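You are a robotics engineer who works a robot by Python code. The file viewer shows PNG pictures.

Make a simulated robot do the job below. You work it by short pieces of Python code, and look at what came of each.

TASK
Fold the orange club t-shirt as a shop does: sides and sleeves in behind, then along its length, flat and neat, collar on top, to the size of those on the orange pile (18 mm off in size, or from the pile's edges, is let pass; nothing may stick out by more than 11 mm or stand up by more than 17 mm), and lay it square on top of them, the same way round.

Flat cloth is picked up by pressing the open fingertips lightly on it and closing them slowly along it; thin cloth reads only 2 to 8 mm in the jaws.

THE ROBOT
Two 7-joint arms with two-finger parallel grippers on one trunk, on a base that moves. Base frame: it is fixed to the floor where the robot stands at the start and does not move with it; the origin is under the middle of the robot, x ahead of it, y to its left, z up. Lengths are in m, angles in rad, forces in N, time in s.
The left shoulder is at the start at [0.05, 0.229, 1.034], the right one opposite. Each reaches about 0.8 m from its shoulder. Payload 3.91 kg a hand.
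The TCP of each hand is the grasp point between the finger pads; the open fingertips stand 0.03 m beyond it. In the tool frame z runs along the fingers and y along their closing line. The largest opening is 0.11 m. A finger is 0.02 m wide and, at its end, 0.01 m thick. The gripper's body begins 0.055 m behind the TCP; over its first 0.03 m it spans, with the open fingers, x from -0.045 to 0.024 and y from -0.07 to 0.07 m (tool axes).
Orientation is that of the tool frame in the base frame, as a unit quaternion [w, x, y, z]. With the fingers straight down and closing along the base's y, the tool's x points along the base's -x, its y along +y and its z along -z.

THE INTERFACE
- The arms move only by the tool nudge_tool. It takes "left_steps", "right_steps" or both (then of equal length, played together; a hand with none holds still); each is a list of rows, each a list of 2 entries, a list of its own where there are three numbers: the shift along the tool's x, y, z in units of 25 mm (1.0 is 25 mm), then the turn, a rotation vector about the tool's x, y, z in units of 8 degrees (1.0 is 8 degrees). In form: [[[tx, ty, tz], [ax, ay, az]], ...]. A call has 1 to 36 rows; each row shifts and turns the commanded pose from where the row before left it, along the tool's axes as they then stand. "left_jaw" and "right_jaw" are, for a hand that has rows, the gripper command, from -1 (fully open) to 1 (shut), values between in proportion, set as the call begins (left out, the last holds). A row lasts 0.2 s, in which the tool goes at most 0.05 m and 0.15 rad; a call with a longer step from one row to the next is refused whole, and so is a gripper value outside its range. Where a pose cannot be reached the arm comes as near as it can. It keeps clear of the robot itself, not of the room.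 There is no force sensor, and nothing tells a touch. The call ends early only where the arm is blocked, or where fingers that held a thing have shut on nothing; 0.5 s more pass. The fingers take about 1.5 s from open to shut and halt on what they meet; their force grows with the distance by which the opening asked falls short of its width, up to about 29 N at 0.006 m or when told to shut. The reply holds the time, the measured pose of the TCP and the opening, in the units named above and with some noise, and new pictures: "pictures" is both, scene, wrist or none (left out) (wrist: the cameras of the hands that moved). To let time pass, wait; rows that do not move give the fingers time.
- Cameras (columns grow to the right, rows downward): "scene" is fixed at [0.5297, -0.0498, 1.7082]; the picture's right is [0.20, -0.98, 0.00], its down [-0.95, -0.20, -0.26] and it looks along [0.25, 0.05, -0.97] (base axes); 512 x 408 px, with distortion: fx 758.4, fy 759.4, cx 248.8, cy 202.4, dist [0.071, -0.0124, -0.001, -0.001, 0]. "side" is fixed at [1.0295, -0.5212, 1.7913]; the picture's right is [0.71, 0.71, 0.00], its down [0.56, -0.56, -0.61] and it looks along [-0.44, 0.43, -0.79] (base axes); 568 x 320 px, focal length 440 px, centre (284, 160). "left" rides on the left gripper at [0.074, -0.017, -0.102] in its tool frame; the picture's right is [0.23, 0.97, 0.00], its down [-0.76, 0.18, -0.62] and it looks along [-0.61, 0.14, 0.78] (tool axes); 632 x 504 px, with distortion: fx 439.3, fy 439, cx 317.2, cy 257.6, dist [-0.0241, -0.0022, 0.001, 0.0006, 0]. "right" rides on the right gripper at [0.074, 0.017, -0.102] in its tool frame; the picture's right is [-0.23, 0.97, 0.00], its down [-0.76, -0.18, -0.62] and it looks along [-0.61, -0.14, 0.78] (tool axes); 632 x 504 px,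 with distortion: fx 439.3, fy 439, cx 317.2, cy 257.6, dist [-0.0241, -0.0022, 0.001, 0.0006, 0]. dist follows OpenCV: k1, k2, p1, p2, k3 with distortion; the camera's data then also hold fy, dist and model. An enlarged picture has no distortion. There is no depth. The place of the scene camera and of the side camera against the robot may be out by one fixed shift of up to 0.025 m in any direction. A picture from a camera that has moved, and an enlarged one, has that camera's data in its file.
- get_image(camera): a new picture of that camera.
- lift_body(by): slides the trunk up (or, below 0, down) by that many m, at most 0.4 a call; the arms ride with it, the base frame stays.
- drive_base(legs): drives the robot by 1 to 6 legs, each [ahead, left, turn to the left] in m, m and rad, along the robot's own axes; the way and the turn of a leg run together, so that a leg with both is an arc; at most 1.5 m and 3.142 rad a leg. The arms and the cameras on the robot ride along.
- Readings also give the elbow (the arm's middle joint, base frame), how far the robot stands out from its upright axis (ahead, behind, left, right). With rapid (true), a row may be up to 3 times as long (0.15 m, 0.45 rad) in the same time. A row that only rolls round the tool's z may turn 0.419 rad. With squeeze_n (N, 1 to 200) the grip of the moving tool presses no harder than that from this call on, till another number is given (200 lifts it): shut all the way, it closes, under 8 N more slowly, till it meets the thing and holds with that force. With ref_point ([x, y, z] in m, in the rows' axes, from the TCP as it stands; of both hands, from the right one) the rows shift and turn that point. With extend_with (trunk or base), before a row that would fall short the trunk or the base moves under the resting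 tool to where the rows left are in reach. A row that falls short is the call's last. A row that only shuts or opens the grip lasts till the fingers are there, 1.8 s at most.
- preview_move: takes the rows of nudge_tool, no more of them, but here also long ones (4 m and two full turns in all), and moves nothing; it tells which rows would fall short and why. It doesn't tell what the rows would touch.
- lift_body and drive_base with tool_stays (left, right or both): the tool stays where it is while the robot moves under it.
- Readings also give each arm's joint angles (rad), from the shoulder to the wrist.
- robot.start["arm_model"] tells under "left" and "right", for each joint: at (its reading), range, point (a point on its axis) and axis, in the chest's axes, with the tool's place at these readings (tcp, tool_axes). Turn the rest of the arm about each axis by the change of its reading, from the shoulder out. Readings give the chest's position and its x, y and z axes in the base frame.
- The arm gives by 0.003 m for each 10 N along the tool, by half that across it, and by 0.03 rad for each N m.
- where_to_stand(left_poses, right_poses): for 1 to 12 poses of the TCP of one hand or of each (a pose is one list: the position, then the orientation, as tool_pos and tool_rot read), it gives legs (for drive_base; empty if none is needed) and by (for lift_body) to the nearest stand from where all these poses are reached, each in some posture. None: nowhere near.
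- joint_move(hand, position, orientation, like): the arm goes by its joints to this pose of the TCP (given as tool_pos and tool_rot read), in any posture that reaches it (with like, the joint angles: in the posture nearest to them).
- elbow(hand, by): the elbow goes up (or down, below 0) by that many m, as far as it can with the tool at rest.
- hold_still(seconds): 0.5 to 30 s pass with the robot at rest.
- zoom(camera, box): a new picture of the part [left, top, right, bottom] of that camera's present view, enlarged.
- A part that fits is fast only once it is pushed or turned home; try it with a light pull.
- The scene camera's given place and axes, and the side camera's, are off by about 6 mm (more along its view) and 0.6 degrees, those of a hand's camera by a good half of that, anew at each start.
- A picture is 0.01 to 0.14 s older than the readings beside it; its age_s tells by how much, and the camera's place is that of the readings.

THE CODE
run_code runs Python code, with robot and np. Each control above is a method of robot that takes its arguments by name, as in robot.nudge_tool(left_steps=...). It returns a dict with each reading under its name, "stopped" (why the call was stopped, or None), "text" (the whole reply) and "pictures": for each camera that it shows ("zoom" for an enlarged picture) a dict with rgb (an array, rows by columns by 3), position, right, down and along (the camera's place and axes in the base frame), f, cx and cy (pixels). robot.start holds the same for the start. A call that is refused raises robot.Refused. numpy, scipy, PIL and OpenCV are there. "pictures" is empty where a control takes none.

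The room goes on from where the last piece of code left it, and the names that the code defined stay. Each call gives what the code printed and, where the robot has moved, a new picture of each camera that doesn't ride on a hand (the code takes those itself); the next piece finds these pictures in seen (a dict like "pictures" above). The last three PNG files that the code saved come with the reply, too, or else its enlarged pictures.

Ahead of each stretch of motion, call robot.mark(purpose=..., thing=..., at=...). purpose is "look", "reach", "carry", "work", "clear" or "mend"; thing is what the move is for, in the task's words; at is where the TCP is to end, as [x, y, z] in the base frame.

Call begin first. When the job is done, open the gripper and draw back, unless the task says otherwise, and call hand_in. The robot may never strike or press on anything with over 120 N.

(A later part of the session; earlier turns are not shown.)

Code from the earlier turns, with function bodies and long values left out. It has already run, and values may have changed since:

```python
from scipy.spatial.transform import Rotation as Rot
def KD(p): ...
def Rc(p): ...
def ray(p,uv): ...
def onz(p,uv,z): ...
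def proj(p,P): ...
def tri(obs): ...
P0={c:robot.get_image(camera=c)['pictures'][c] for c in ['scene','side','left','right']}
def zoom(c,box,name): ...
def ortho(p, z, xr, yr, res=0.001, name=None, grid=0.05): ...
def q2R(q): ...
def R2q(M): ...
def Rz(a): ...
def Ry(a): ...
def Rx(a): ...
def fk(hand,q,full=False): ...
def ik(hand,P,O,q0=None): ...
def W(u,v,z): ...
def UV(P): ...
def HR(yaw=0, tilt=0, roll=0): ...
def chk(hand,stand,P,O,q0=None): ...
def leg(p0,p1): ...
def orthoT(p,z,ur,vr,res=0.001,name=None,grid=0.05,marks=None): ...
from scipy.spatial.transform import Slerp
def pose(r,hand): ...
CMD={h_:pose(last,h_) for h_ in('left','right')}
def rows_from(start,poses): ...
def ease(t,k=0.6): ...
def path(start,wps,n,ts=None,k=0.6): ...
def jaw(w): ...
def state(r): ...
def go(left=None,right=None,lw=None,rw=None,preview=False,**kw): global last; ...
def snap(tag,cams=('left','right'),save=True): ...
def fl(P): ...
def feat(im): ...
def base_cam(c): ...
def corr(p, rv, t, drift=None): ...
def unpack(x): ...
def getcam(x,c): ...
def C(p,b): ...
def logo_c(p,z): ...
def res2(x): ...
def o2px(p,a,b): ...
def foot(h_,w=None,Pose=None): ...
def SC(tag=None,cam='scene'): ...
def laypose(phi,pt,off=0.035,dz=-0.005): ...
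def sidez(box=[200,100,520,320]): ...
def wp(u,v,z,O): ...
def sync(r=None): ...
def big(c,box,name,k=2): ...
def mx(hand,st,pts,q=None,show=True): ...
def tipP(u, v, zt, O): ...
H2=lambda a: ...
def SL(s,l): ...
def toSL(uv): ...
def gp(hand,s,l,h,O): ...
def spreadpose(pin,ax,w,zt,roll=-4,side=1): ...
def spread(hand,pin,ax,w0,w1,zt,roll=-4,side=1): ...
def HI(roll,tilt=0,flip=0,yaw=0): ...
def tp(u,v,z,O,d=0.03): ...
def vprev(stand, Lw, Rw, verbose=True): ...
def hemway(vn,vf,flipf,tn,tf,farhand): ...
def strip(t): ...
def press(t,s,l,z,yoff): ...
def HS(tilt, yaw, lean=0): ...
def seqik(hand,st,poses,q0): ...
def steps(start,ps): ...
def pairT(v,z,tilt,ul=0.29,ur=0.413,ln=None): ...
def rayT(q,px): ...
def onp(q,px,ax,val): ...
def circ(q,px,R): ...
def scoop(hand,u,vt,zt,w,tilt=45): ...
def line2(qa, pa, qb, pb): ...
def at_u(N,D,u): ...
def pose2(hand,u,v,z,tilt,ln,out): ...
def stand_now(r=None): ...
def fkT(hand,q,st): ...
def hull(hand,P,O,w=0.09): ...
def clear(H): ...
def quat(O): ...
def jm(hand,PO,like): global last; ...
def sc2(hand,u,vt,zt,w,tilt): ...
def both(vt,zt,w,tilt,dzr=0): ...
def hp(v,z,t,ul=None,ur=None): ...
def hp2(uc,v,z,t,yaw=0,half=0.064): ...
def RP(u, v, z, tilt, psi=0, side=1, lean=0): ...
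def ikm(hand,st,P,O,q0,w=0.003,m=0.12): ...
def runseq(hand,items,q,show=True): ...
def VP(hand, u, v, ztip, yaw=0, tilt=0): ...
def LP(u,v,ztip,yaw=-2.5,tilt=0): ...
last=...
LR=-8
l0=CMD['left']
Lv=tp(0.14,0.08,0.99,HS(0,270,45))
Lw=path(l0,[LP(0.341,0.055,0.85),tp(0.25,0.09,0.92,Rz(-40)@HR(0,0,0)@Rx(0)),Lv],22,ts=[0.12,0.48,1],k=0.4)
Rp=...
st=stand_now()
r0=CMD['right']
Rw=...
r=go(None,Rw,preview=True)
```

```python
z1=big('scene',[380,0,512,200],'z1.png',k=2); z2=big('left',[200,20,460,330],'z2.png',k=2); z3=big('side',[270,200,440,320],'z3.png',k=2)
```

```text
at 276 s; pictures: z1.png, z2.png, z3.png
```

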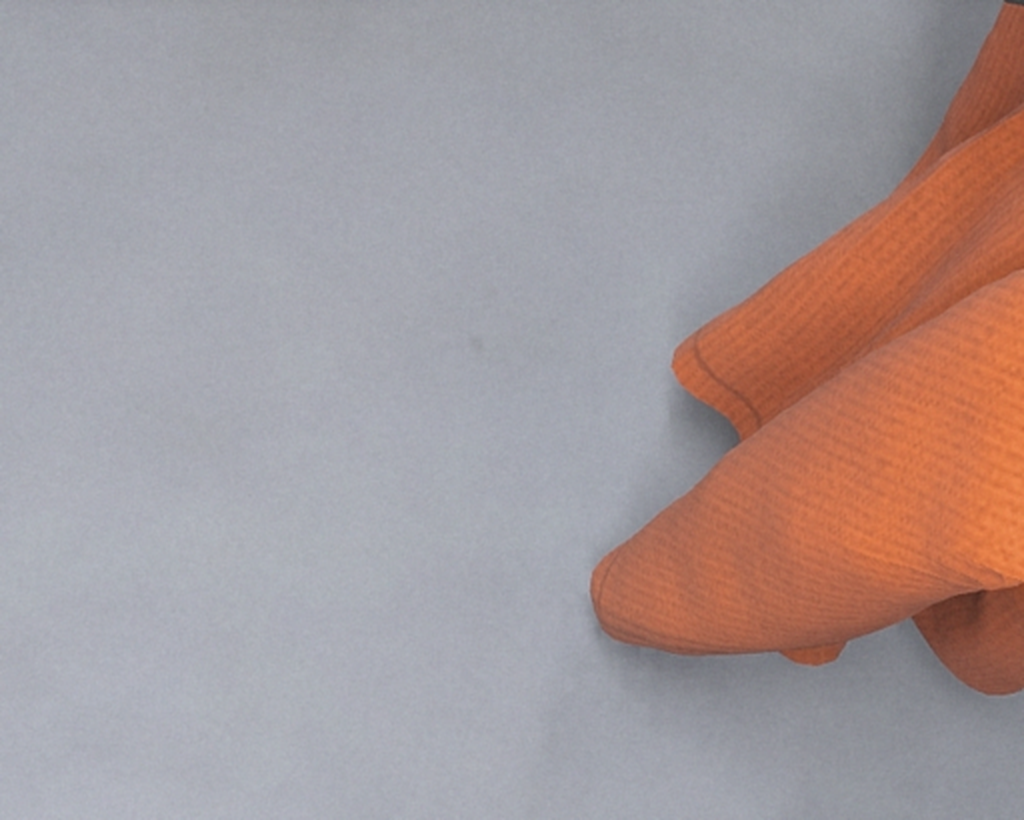

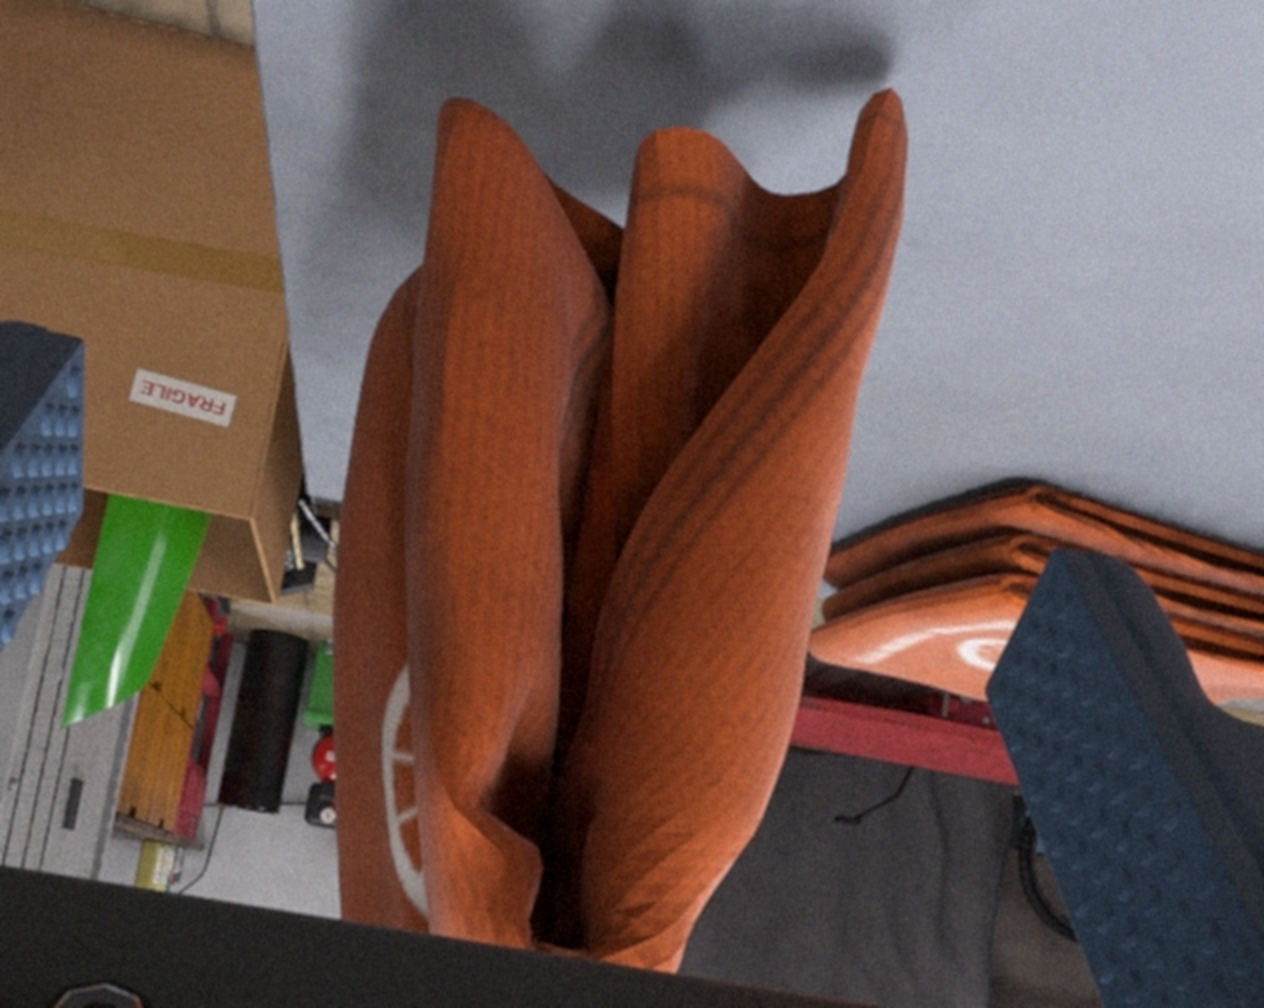

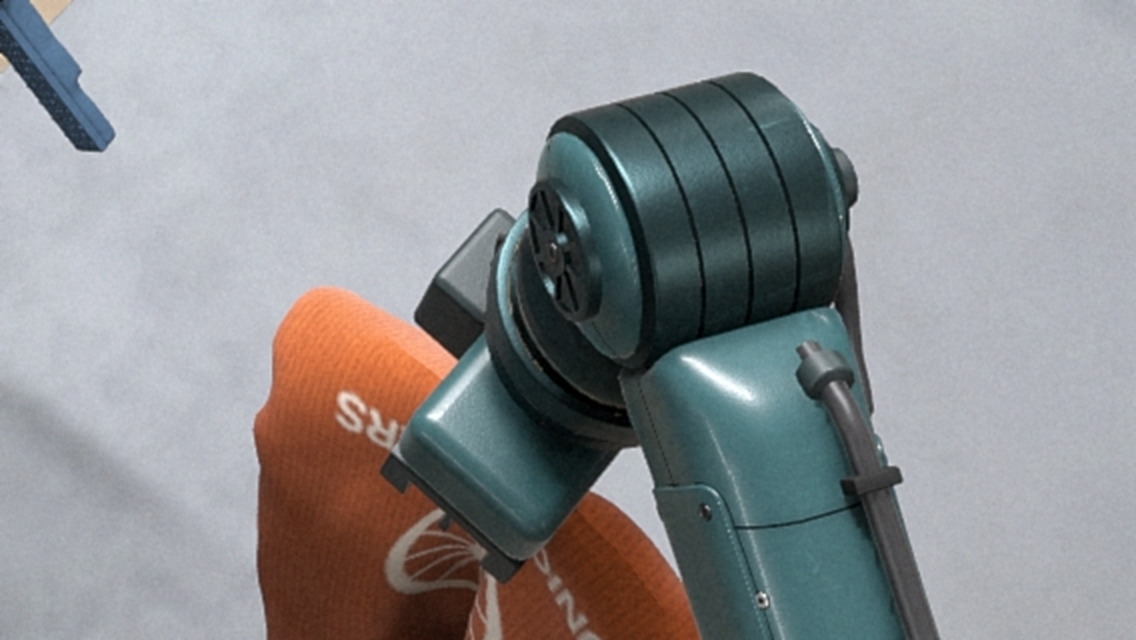

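```python
X,e=tri([(z1,(595/2,595/2)),(z2,(890/2,95/2))]); print('hem tip',UV(X).round(3),e)
X,e=tri([(z1,(820/2,662/2)),(z2,(458/2,100/2))]); print('shoulder?',UV(X).round(3),e)
X,e=tri([(z1,(995/2,692/2)),(z2,(458/2,100/2))]); print('shoulder?',UV(X).round(3),e)
X,e=tri([(z1,(820/2,662/2)),(z2,(680/2,128/2))]); print('lobe?',UV(X).round(3),e)
X,e=tri([(z1,(675/2,365/2)),(z2,(790/2,195/2))]); print('wave?',UV(X).round(3),e)
r0=CMD['right']
Rw=path(r0,[RP(0.335,0.235,1.07,20,-2.5,1,LR)],9)
r=go(None,Rw,preview=True)
```

```text
hem tip [0.332 0.162 0.799] [0.001, 0.001]
shoulder? [0.314 0.076 0.832] [0.0241, 0.0241]
shoulder? [0.298 0.055 0.851] [0.0007, 0.0007]
lobe? [0.304 0.104 0.841] [0.0013, 0.0013]
wave? [0.408 0.148 0.794] [0.0099, 0.0099]
every row is in reach
at 276 s; pictures: scene, side
```

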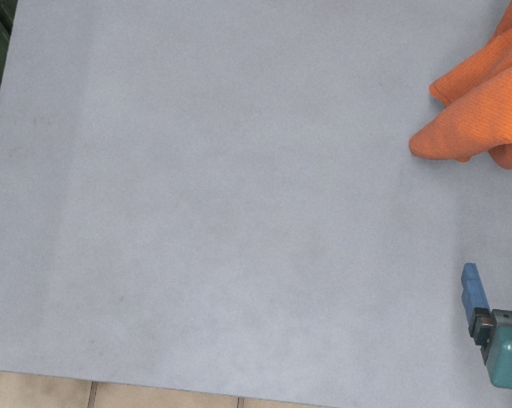

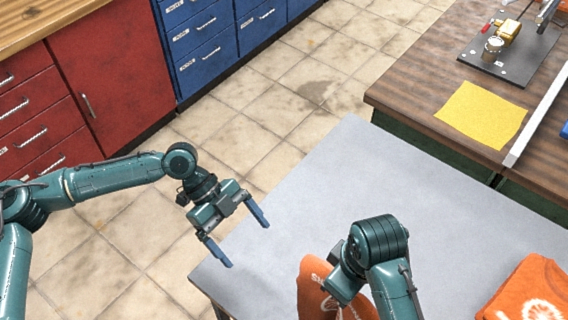

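```python
robot.mark(purpose='mend',thing='orange club t-shirt',at=[float(x) for x in RP(0.34,0.225,0.835,48,0,1,LR)[0]])
r0=CMD['right']
Rw=path(r0,[RP(0.342,0.13,1.095,6,-2,1,LR),RP(0.342,0.225,1.095,20,0,1,LR)],10)
r=go(None,Rw,preview=True)
if 'every row' in r['text']:
    go(None,Rw)
    r=robot.drive_base(legs=[[0.222,0.0,0]]); last=r; sync(); state(r)
    snap('n31')
    z1=big('scene',[60,0,330,220],'z1.png',k=2)
```

```text
every row is in reach
left uvz [0.1185 0.0794 1.0112] err mm [-0.3 -0.6 -0. ] rot 0.1 w 0.1004 q [ 1.69  0.94 -1.59  1.59  2.29 -1.19 -1.01]
right uvz [0.347  0.2156 1.1229] err mm [ 0.8  0.8 -0. ] rot 0.4 w 0.0047 q [ 1.85  0.13 -1.34  0.78  1.48 -1.6  -0.93]
t 278.8 stopped None chest [ 0.2817 -0.4209  1.0961]
["right joints allow a turn about the tool's z of: [3.84, -1.92]"]
left uvz [0.1215 0.3068 1.0108] err mm [0. 0. 0.] rot 0.0 w 0.1004 q [ 1.69  0.94 -1.59  1.59  2.29 -1.18 -1.02]
right uvz [0.3501 0.4429 1.1231] err mm [0. 0. 0.] rot 0.0 w 0.0047 q [ 1.85  0.12 -1.34  0.78  1.48 -1.6  -0.93]
t 281.1 stopped None chest [ 0.2838 -0.194   1.0959]
at 283 s; pictures: scene, side, left.png, right.png, z1.png
```

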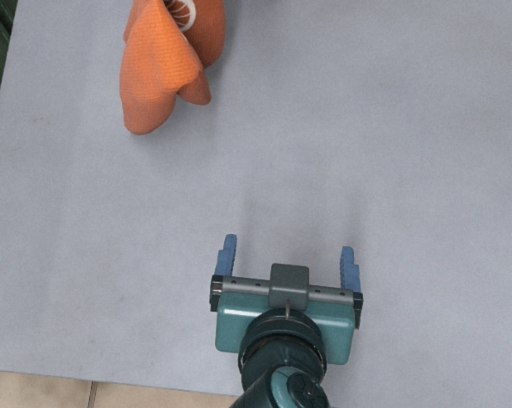

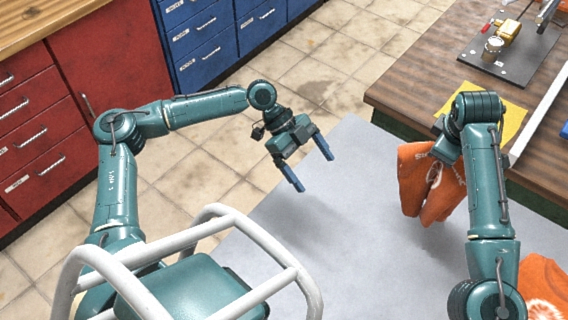

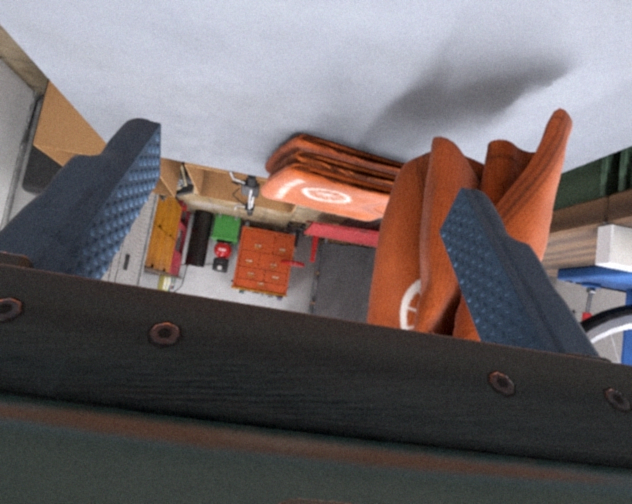

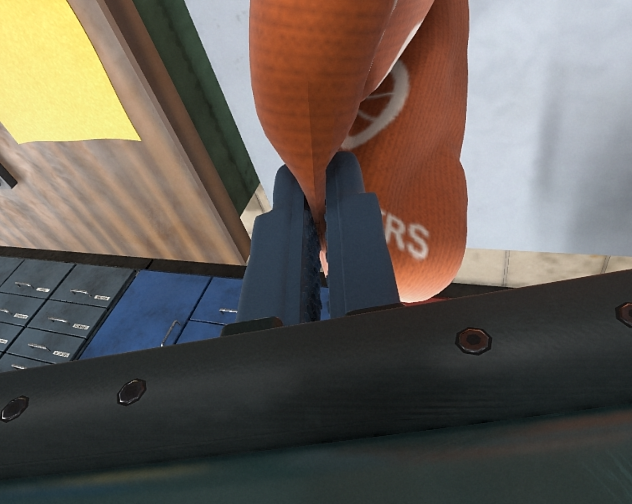

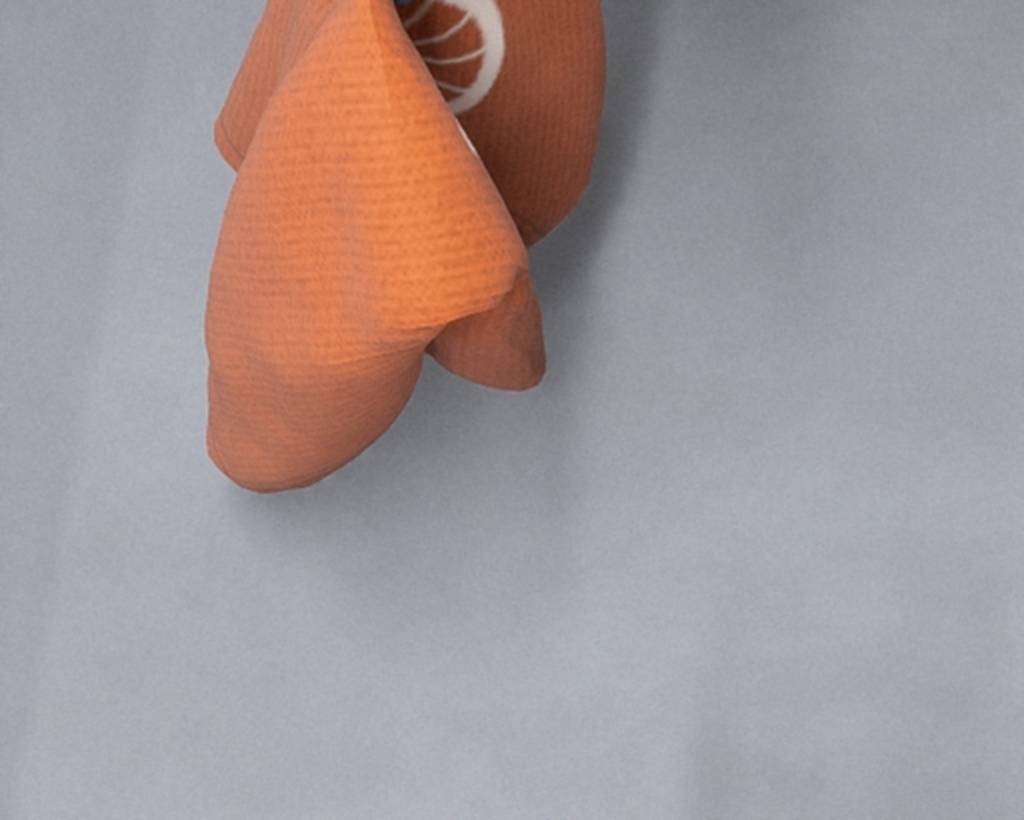

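```python
r0=CMD['right']
Rw=path(r0,[RP(0.346,0.44,1.035,19,0,1,LR),RP(0.346,0.39,0.99,20,0,1,LR),RP(0.346,0.335,0.945,27,0,1,LR)],13,k=0.4)
r=go(None,Rw,preview=True)
if 'every row' in r['text']:
    go(None,Rw); snap('n32'); z1=big('scene',[60,0,330,220],'z1.png',k=2)
```

```text
every row is in reach
left uvz [0.1215 0.307  1.0112] err mm [0.  0.2 0.4] rot 0.0 w 0.1004 q [ 1.69  0.94 -1.59  1.59  2.29 -1.18 -1.02]
right uvz [0.3506 0.3209 0.972 ] err mm [ 0.4 -0.6  0.5] rot 0.3 w 0.0047 q [ 1.58  0.53 -1.44  1.81  1.21 -1.42 -0.33]
t 288.8 stopped None chest [ 0.2838 -0.1938  1.0962]
["right joints allow a turn about the tool's z of: [3.84, -2.793]"]
at 289 s; pictures: scene, side, left.png, right.png, z1.png
```

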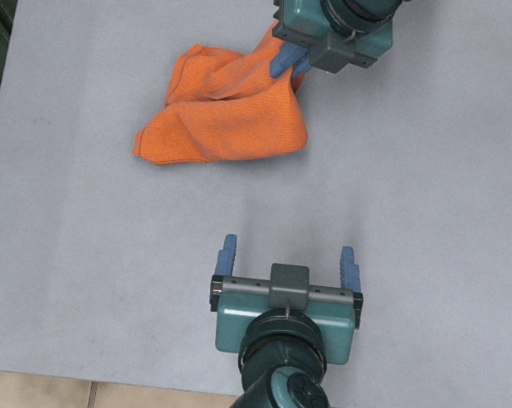

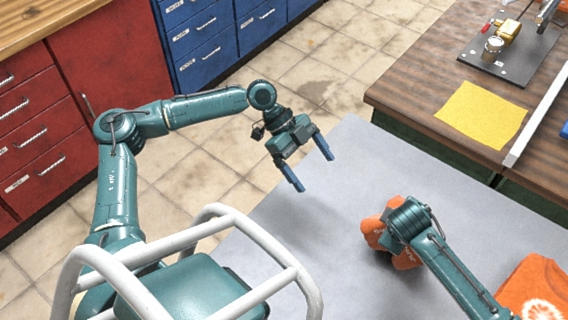

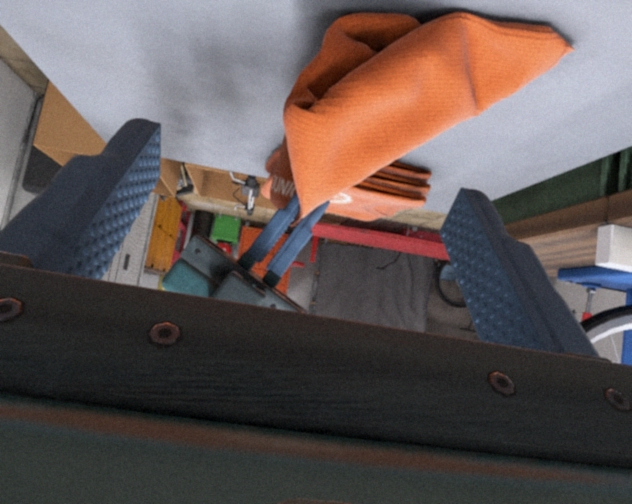

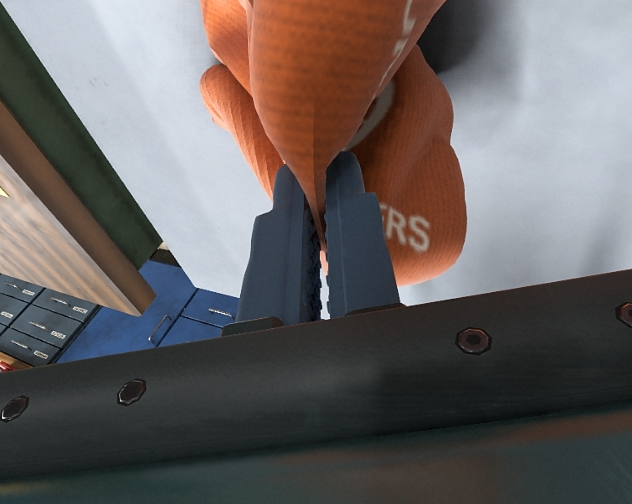

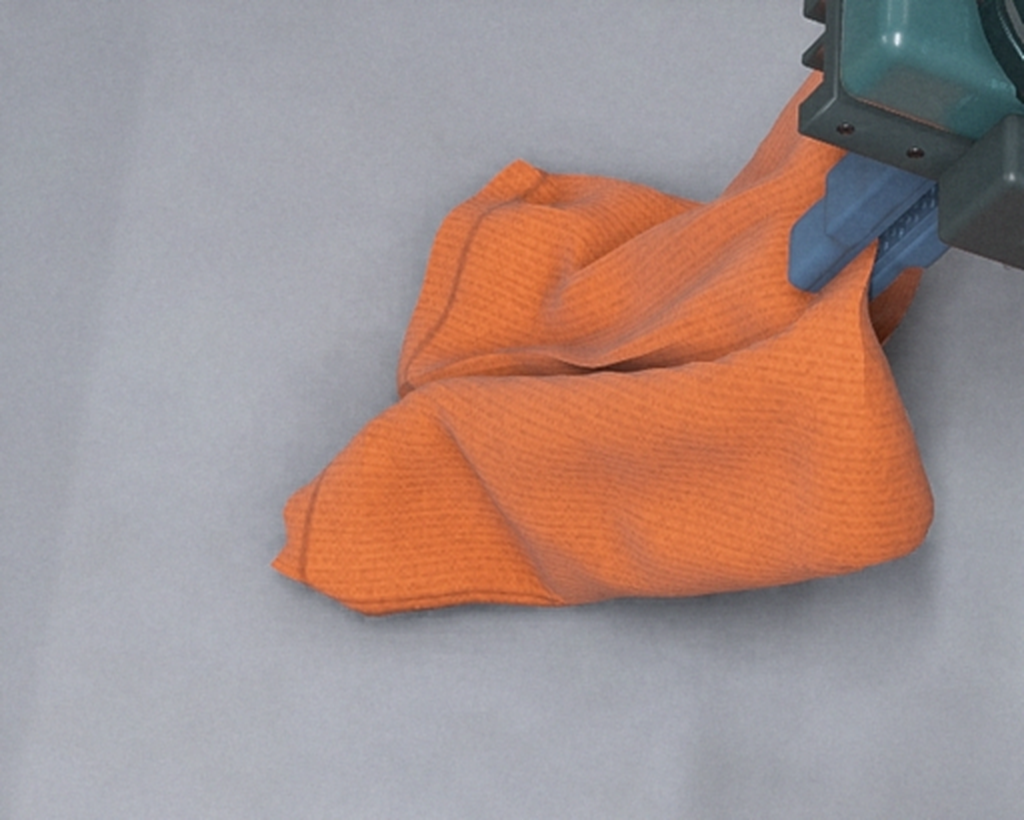

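```python
r0=CMD['right']
Rw=path(r0,[RP(0.346,0.275,0.89,38,0,1,LR),RP(0.346,0.225,0.85,50,0,1,LR),RP(0.346,0.20,0.832,55,0,1,LR)],11,k=0.4)
H=hull('right',*Rw[-1],0.03); print(H[:,2].min())
r=go(None,Rw,preview=True)
if 'every row' in r['text']:
    go(None,Rw); snap('n33'); z1=big('scene',[130,0,420,220],'z1.png',k=2)
```

```text
0.8107229347799291
every row is in reach
left uvz [0.1215 0.307  1.0112] err mm [0.  0.2 0.4] rot 0.0 w 0.1004 q [ 1.69  0.94 -1.59  1.59  2.29 -1.18 -1.02]
right uvz [0.3506 0.1743 0.8493] err mm [ 0.4 -1.3  0.3] rot 0.2 w 0.0046 q [ 1.24  0.54 -1.91  2.41  0.06 -1.67  0.3 ]
t 291.9 stopped None chest [ 0.2835 -0.1935  1.0968]
["right joints allow a turn about the tool's z of: [3.84, -4.189]"]
at 292 s; pictures: scene, side, left.png, right.png, z1.png
```

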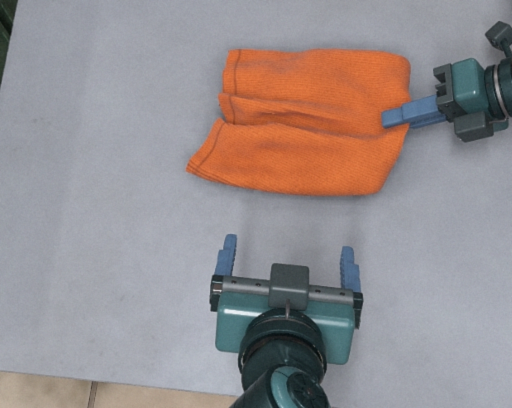

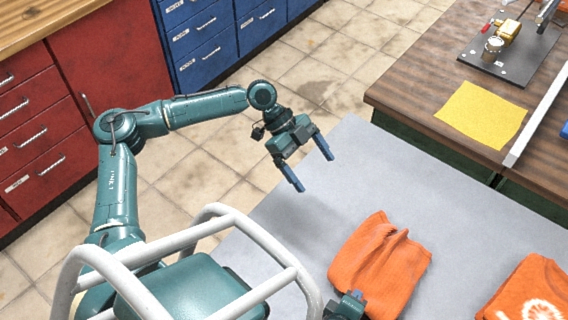

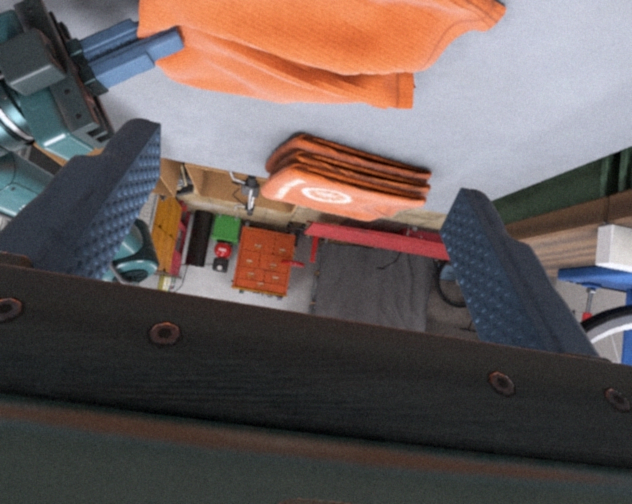

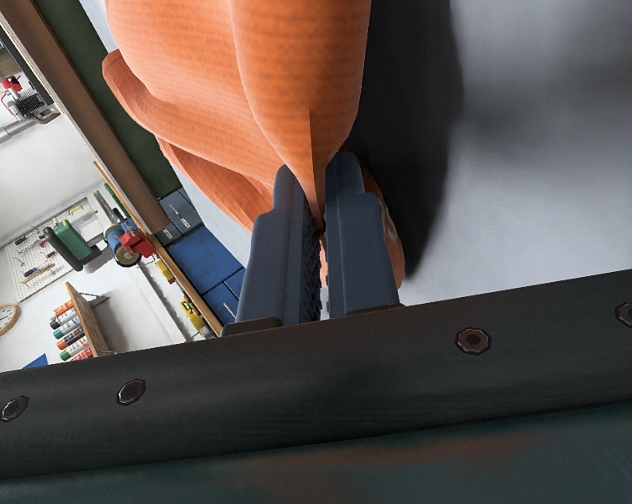

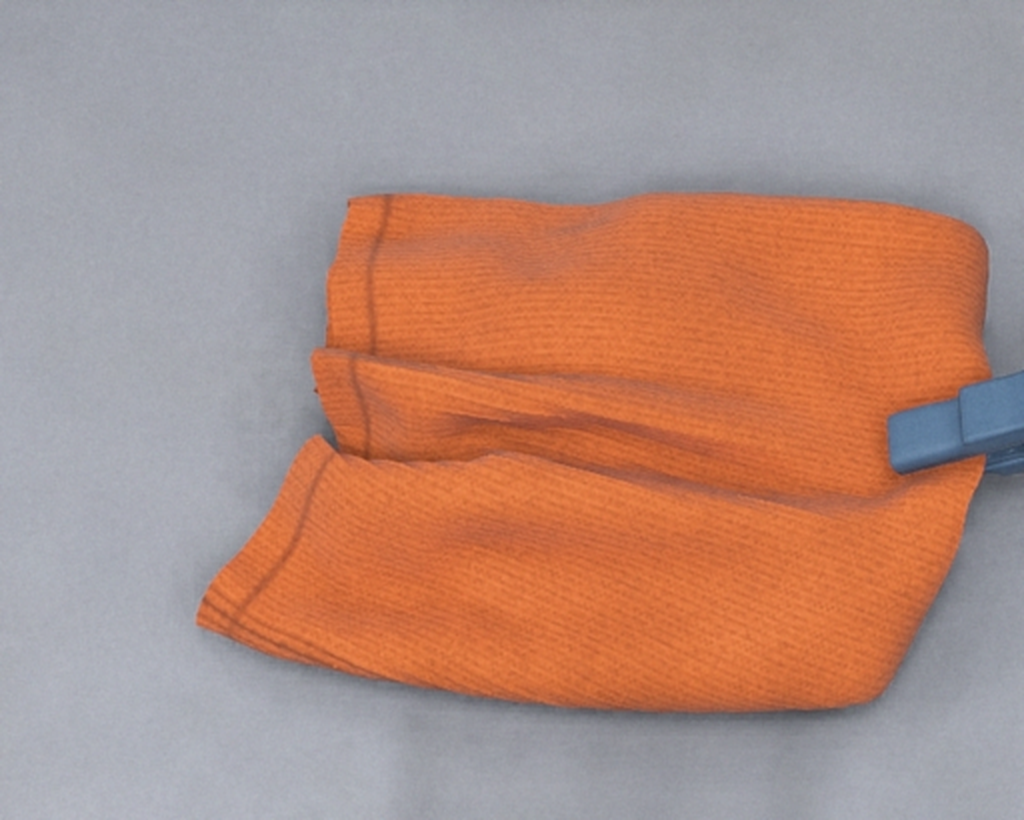

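```python
orthoT(z1,0.815,(0.22,0.50),(0.14,0.48),0.0004,'a.png',grid=0.02); P0['z33']=z1
z2=big('side',[310,195,450,320],'z2.png',k=2); P0['s33']=z2
z3=big('left',[130,0,520,130],'z3.png',k=2)
```

```text
at 292 s; pictures: a.png, z2.png, z3.png
```

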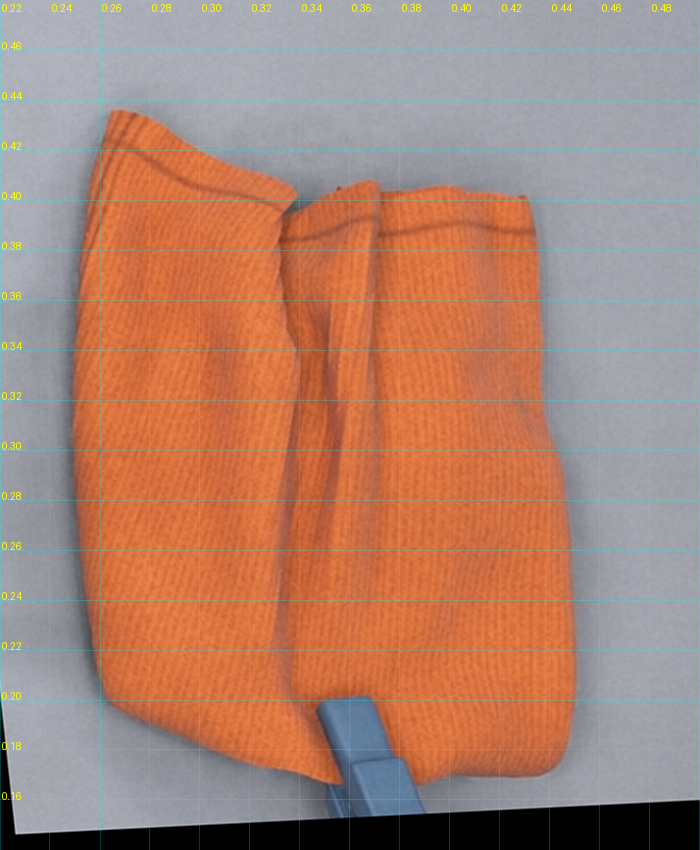

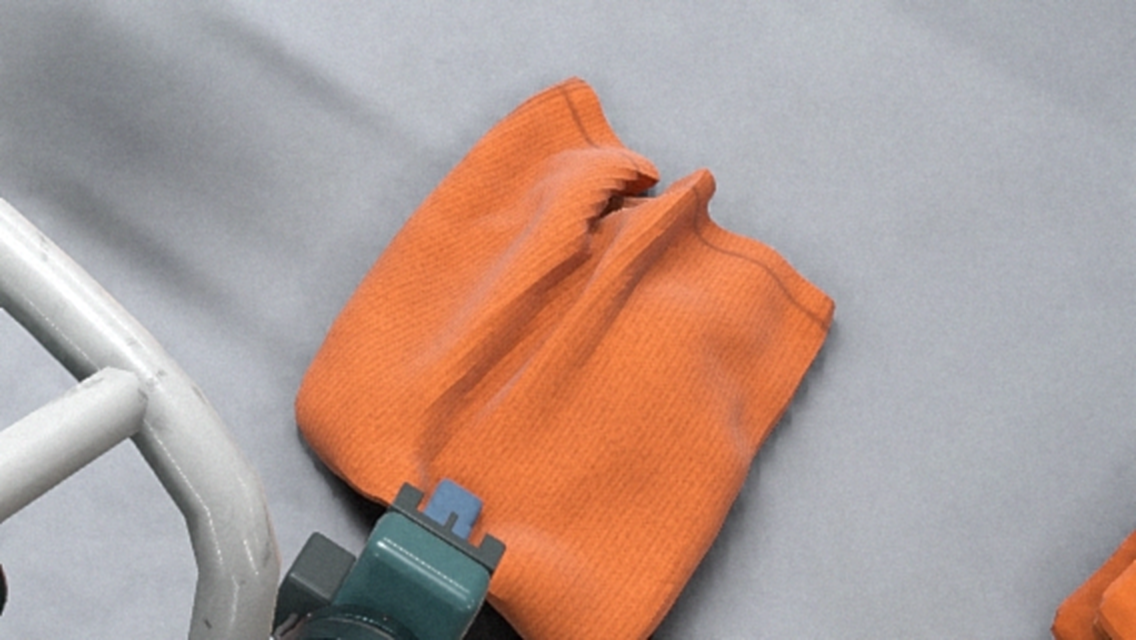

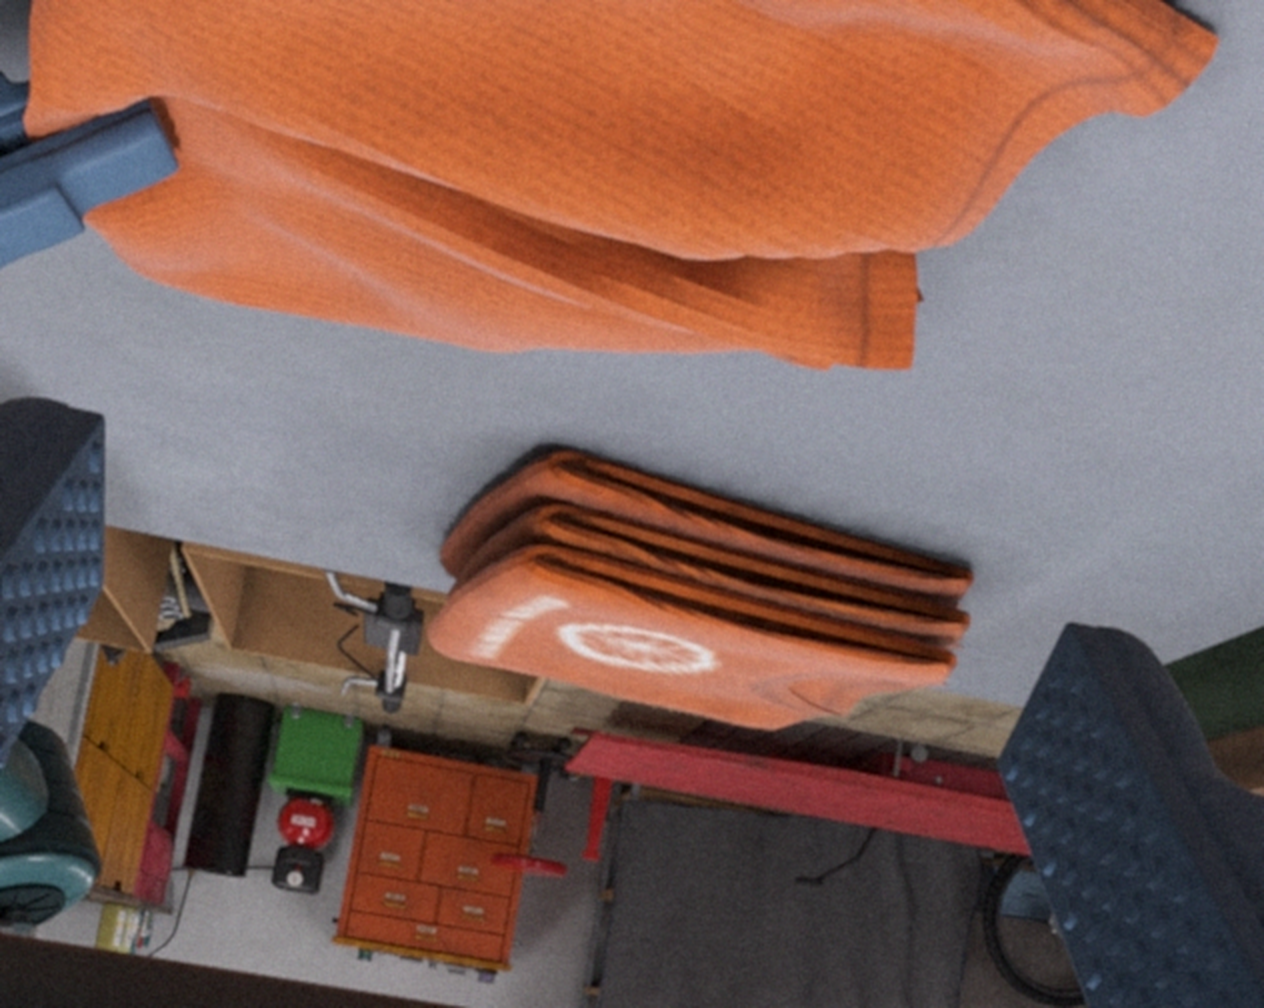

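```python
for nm,a,b in (('ridge1',(318,437),(657,180)),('ridge2',(315,352),(707,170)),('seam corner',(198,620),(577,78)),('right corner',(349,200),(833,303))):
    X,e=tri([(z1,(a[0]/2,a[1]/2)),(z2,(b[0]/2,b[1]/2))]); print(nm,UV(X).round(4),e)
for nm,a,b in (('ridge1',(318,437),(948,243)),('ridge2',(315,352),(912,366)),('seam corner',(198,620),(1217,40))):
    X,e=tri([(z1,(a[0]/2,a[1]/2)),(z3,(b[0]/2,b[1]/2))]); print(nm,UV(X).round(4),e)
X,e=tri([(z1,(510/2,452/2)),(z3,(690/2,260/2))]); print('ridge1 mid',UV(X).round(4),e)
```

```text
ridge1 [0.3374 0.4021 0.8177] [0.0009, 0.0009]
ridge2 [0.3569 0.4042 0.8469] [0.0005, 0.0005]
seam corner [0.2726 0.4386 0.7985] [0.0022, 0.0022]
right corner [0.4343 0.4025 0.8077] [0.0012, 0.0012]
ridge1 [0.3371 0.4038 0.8145] [0.0022, 0.0022]
ridge2 [0.3592 0.4062 0.8387] [0.0018, 0.0018]
seam corner [0.2719 0.4391 0.7923] [0.0015, 0.0015]
ridge1 mid [0.3293 0.3352 0.8409] [0.0017, 0.0017]
at 292 s; pictures: none, as the robot has not moved
```

```python
l0=CMD['left']
Lh=LP(0.326,0.385,0.872,-22,14)
Lw=path(l0,[(0.5*(l0[0]+Lh[0])+[0,0,0.005],Slerp([0,1],Rot.from_matrix([l0[1],Lh[1]]))(0.55).as_matrix()),Lh],14)
print(steps(l0,Lw))
r=go(Lw,None,preview=True)
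if 'every row' in r['text']:
    go(Lw,None,lw=0.03); snap('n34',('left',)); z2=big('side',[310,195,450,320],'z2.png',k=2)
```

```text
(np.float64(0.0231), 0.13)
every row is in reach
left uvz [0.3233 0.3786 0.9015] err mm [0.  0.4 0.4] rot 0.2 w 0.0299 q [ 1.8   0.01 -2.02  1.11  1.84 -1.1   0.67]
right uvz [0.3504 0.1746 0.8493] err mm [ 0.2 -1.   0.3] rot 0.2 w 0.0046 q [ 1.24  0.54 -1.91  2.41  0.06 -1.67  0.3 ]
t 295.3 stopped None chest [ 0.2835 -0.1935  1.0967]
["left joints allow a turn about the tool's z of: [3.665, -2.443]"]
at 295 s; pictures: scene, side, left.png, z2.png
```

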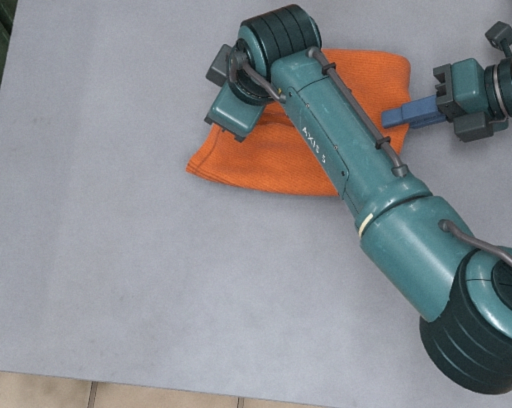

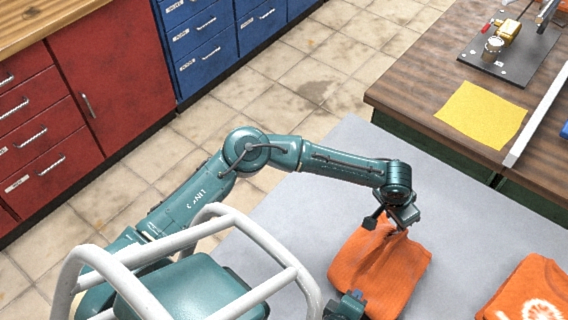

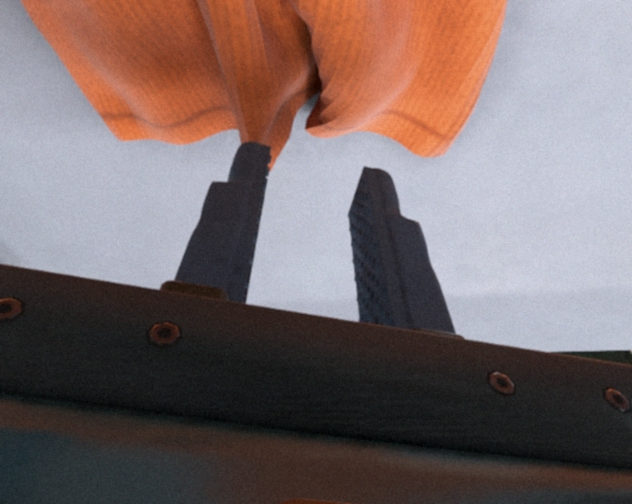

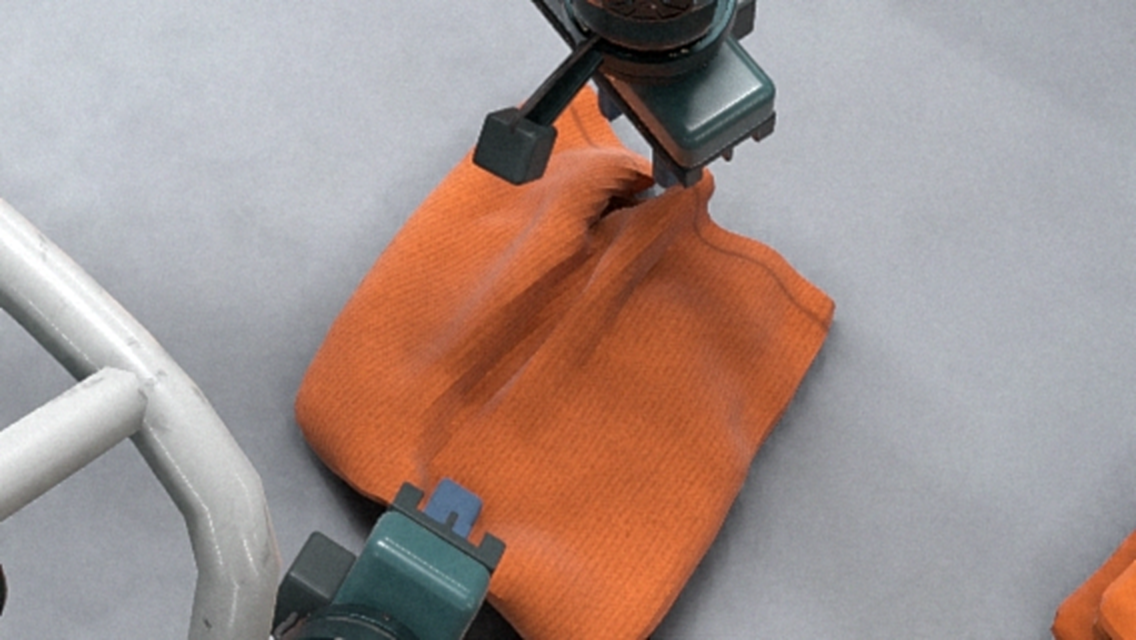

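```python
z3=big('left',[200,0,500,200],'z3.png',k=2)
qa=C(P0['leftn34'],'left')
orthoT(qa,0.822,(0.24,0.44),(0.30,0.46),0.00025,'a.png',grid=0.01)
X,e=tri([(z1,(318/2,437/2)),(qa,(306,131))]); print('ridge1',UV(X).round(4),e)
X,e=tri([(z1,(315/2,352/2)),(qa,(268,170))]); print('ridge2',UV(X).round(4),e)
X,e=tri([(z1,(198/2,620/2)),(qa,(440,155))]); print('corner',UV(X).round(4),e)
```

```text
ridge1 [0.3352 0.4011 0.8205] [0.0004, 0.0004]
ridge2 [0.3537 0.4036 0.8437] [0.0039, 0.0039]
corner [0.2713 0.4375 0.7998] [0.001, 0.001]
at 295 s; pictures: z3.png, a.png
```

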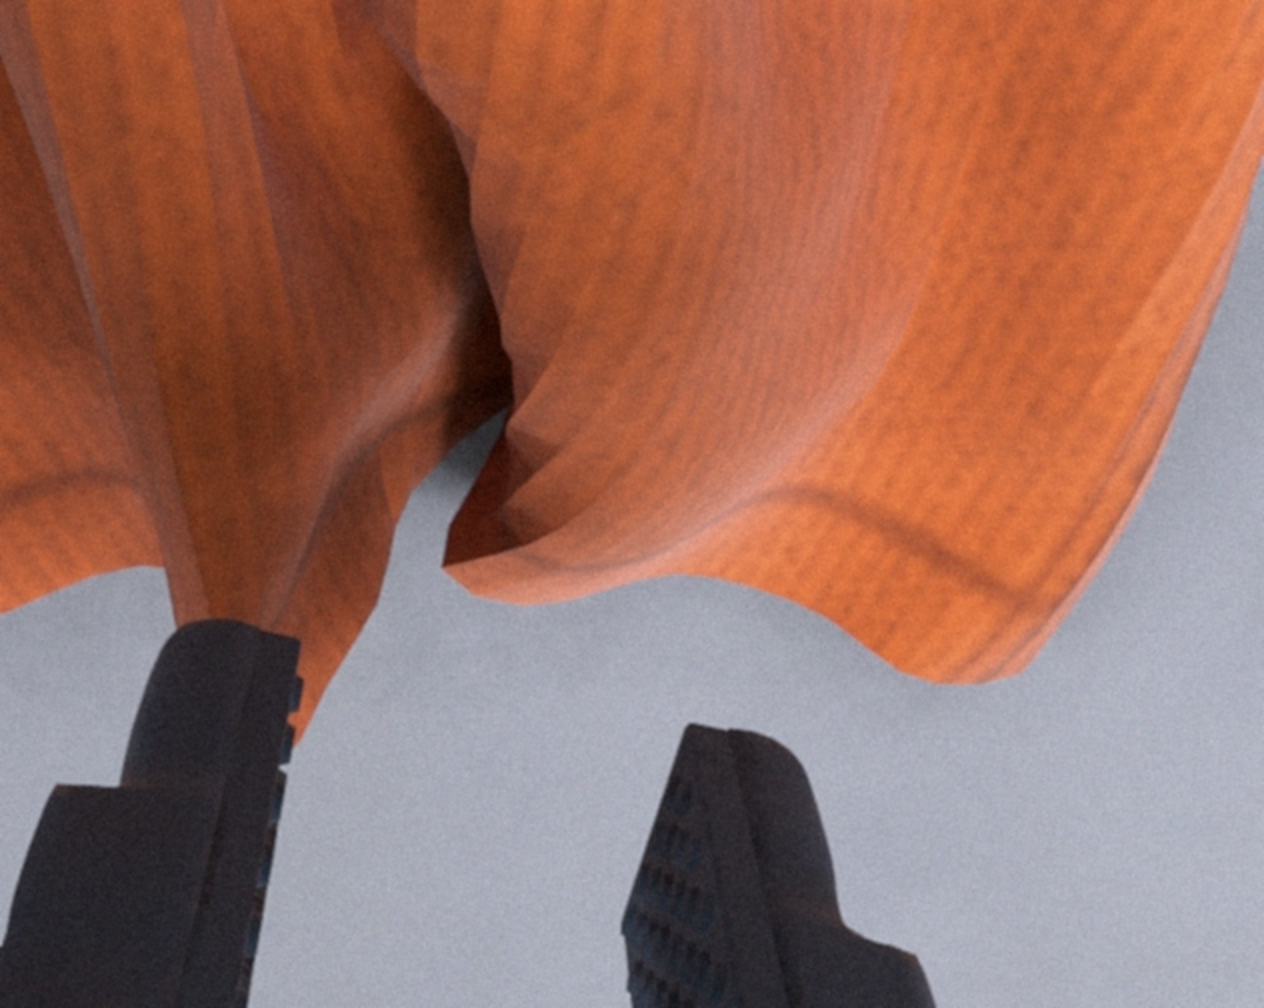

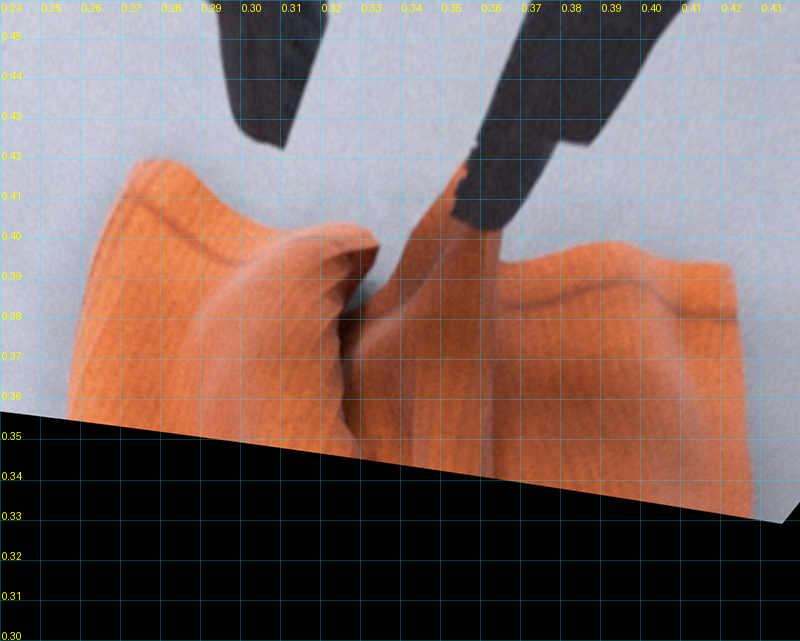

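```python
l0=CMD['left']
G=LP(0.3175,0.384,0.811,-14,14)
Lw=path(l0,[LP(0.319,0.384,0.84,-16,14),G],6)
go(Lw,None,lw=0.033); snap('n35',('left',))
go([G]*3,None,lw=0.0); z3=big('left',[170,0,500,260],'z3.png',k=1); z2=big('side',[310,195,450,320],'z2.png',k=2)
```

```text
left uvz [0.3162 0.3773 0.8401] err mm [ 0.5  0.3 -0. ] rot 0.2 w 0.0329 q [ 1.72 -0.01 -2.11  1.11  1.78 -1.    0.85]
right uvz [0.3505 0.1746 0.8494] err mm [ 0.3 -1.   0.4] rot 0.2 w 0.0046 q [ 1.24  0.54 -1.91  2.41  0.06 -1.67  0.3 ]
t 297.0 stopped None chest [ 0.2835 -0.1936  1.0963]
["left joints allow a turn about the tool's z of: [3.84, -2.269]"]
left uvz [0.3164 0.3773 0.8402] err mm [0.7 0.3 0.1] rot 0.2 w 0.0053 q [ 1.72 -0.01 -2.11  1.11  1.78 -1.    0.85]
right uvz [0.3506 0.1746 0.8493] err mm [ 0.4 -1.   0.3] rot 0.2 w 0.0046 q [ 1.24  0.54 -1.91  2.41  0.06 -1.67  0.3 ]
t 303.0 stopped None chest [ 0.2835 -0.1935  1.0963]
["left joints allow a turn about the tool's z of: [3.84, -2.269]"]
at 305 s; pictures: scene, side, left.png, z3.png, z2.png
```

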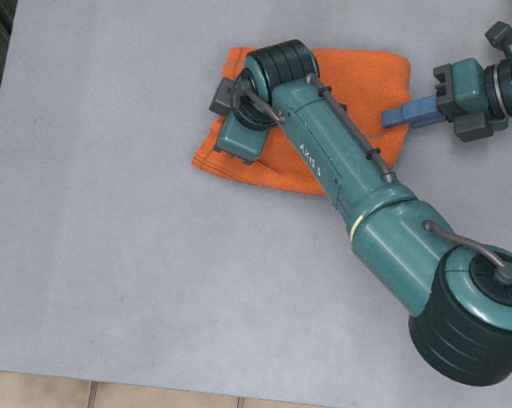

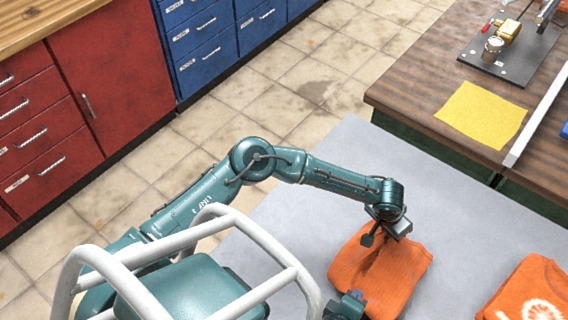

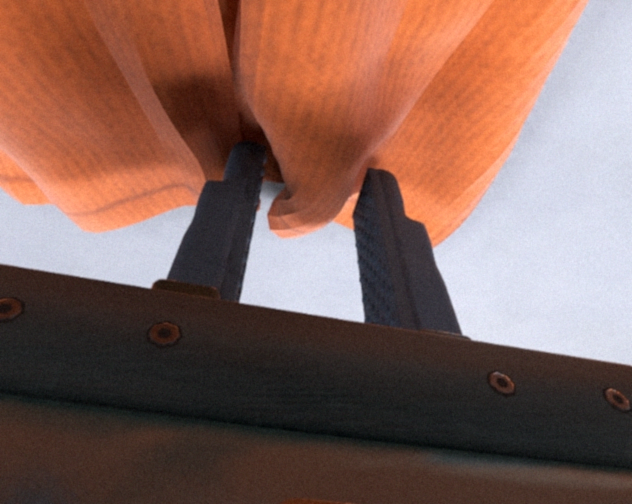

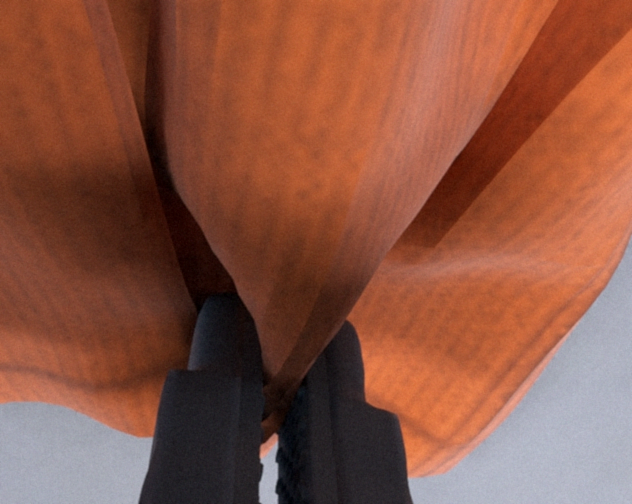

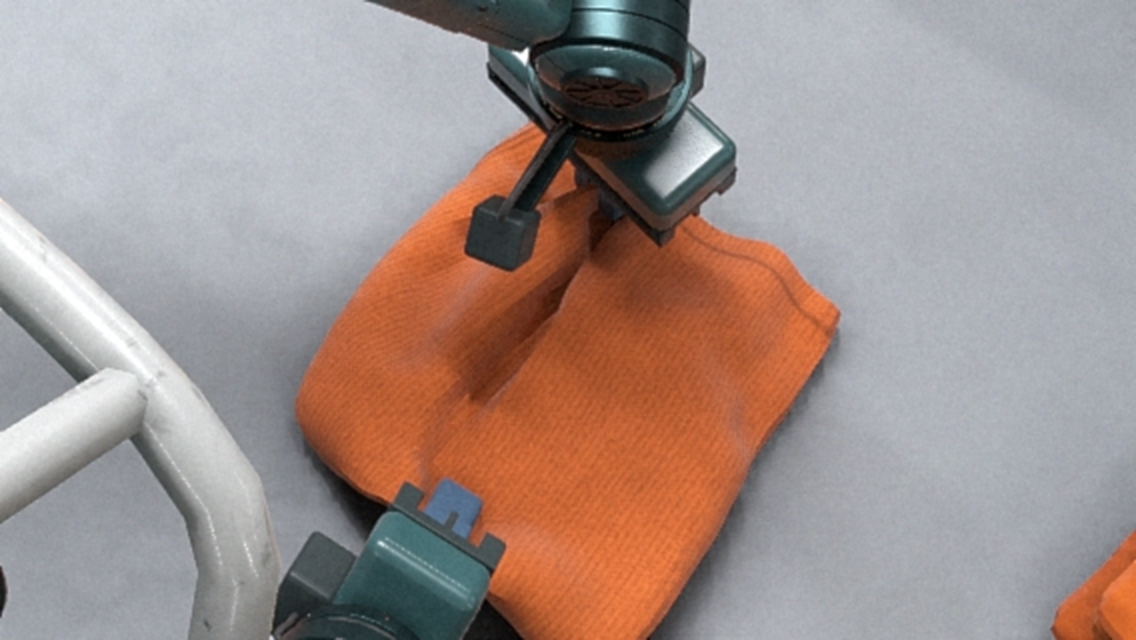

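```python
l0=CMD['left']
Lw=path(l0,[LP(0.318,0.385,0.85,-12,14),LP(0.322,0.382,0.89,-10,12)],6)
go(Lw,None); snap('n36'); z1=big('scene',[130,0,420,220],'z1.png',k=2); z2=big('side',[310,195,450,320],'z2.png',k=2)
```

```text
left uvz [0.3211 0.3764 0.9199] err mm [0.1 0.5 0.6] rot 0.1 w 0.0051 q [ 1.85 -0.02 -2.03  1.08  1.88 -1.18  0.86]
right uvz [0.3506 0.1748 0.8493] err mm [ 0.4 -0.8  0.3] rot 0.2 w 0.0046 q [ 1.24  0.54 -1.91  2.41  0.06 -1.67  0.3 ]
t 306.8 stopped None chest [ 0.2839 -0.1936  1.0962]
["left joints allow a turn about the tool's z of: [3.84, -2.269]"]
at 308 s; pictures: scene, side, right.png, z1.png, z2.png
```

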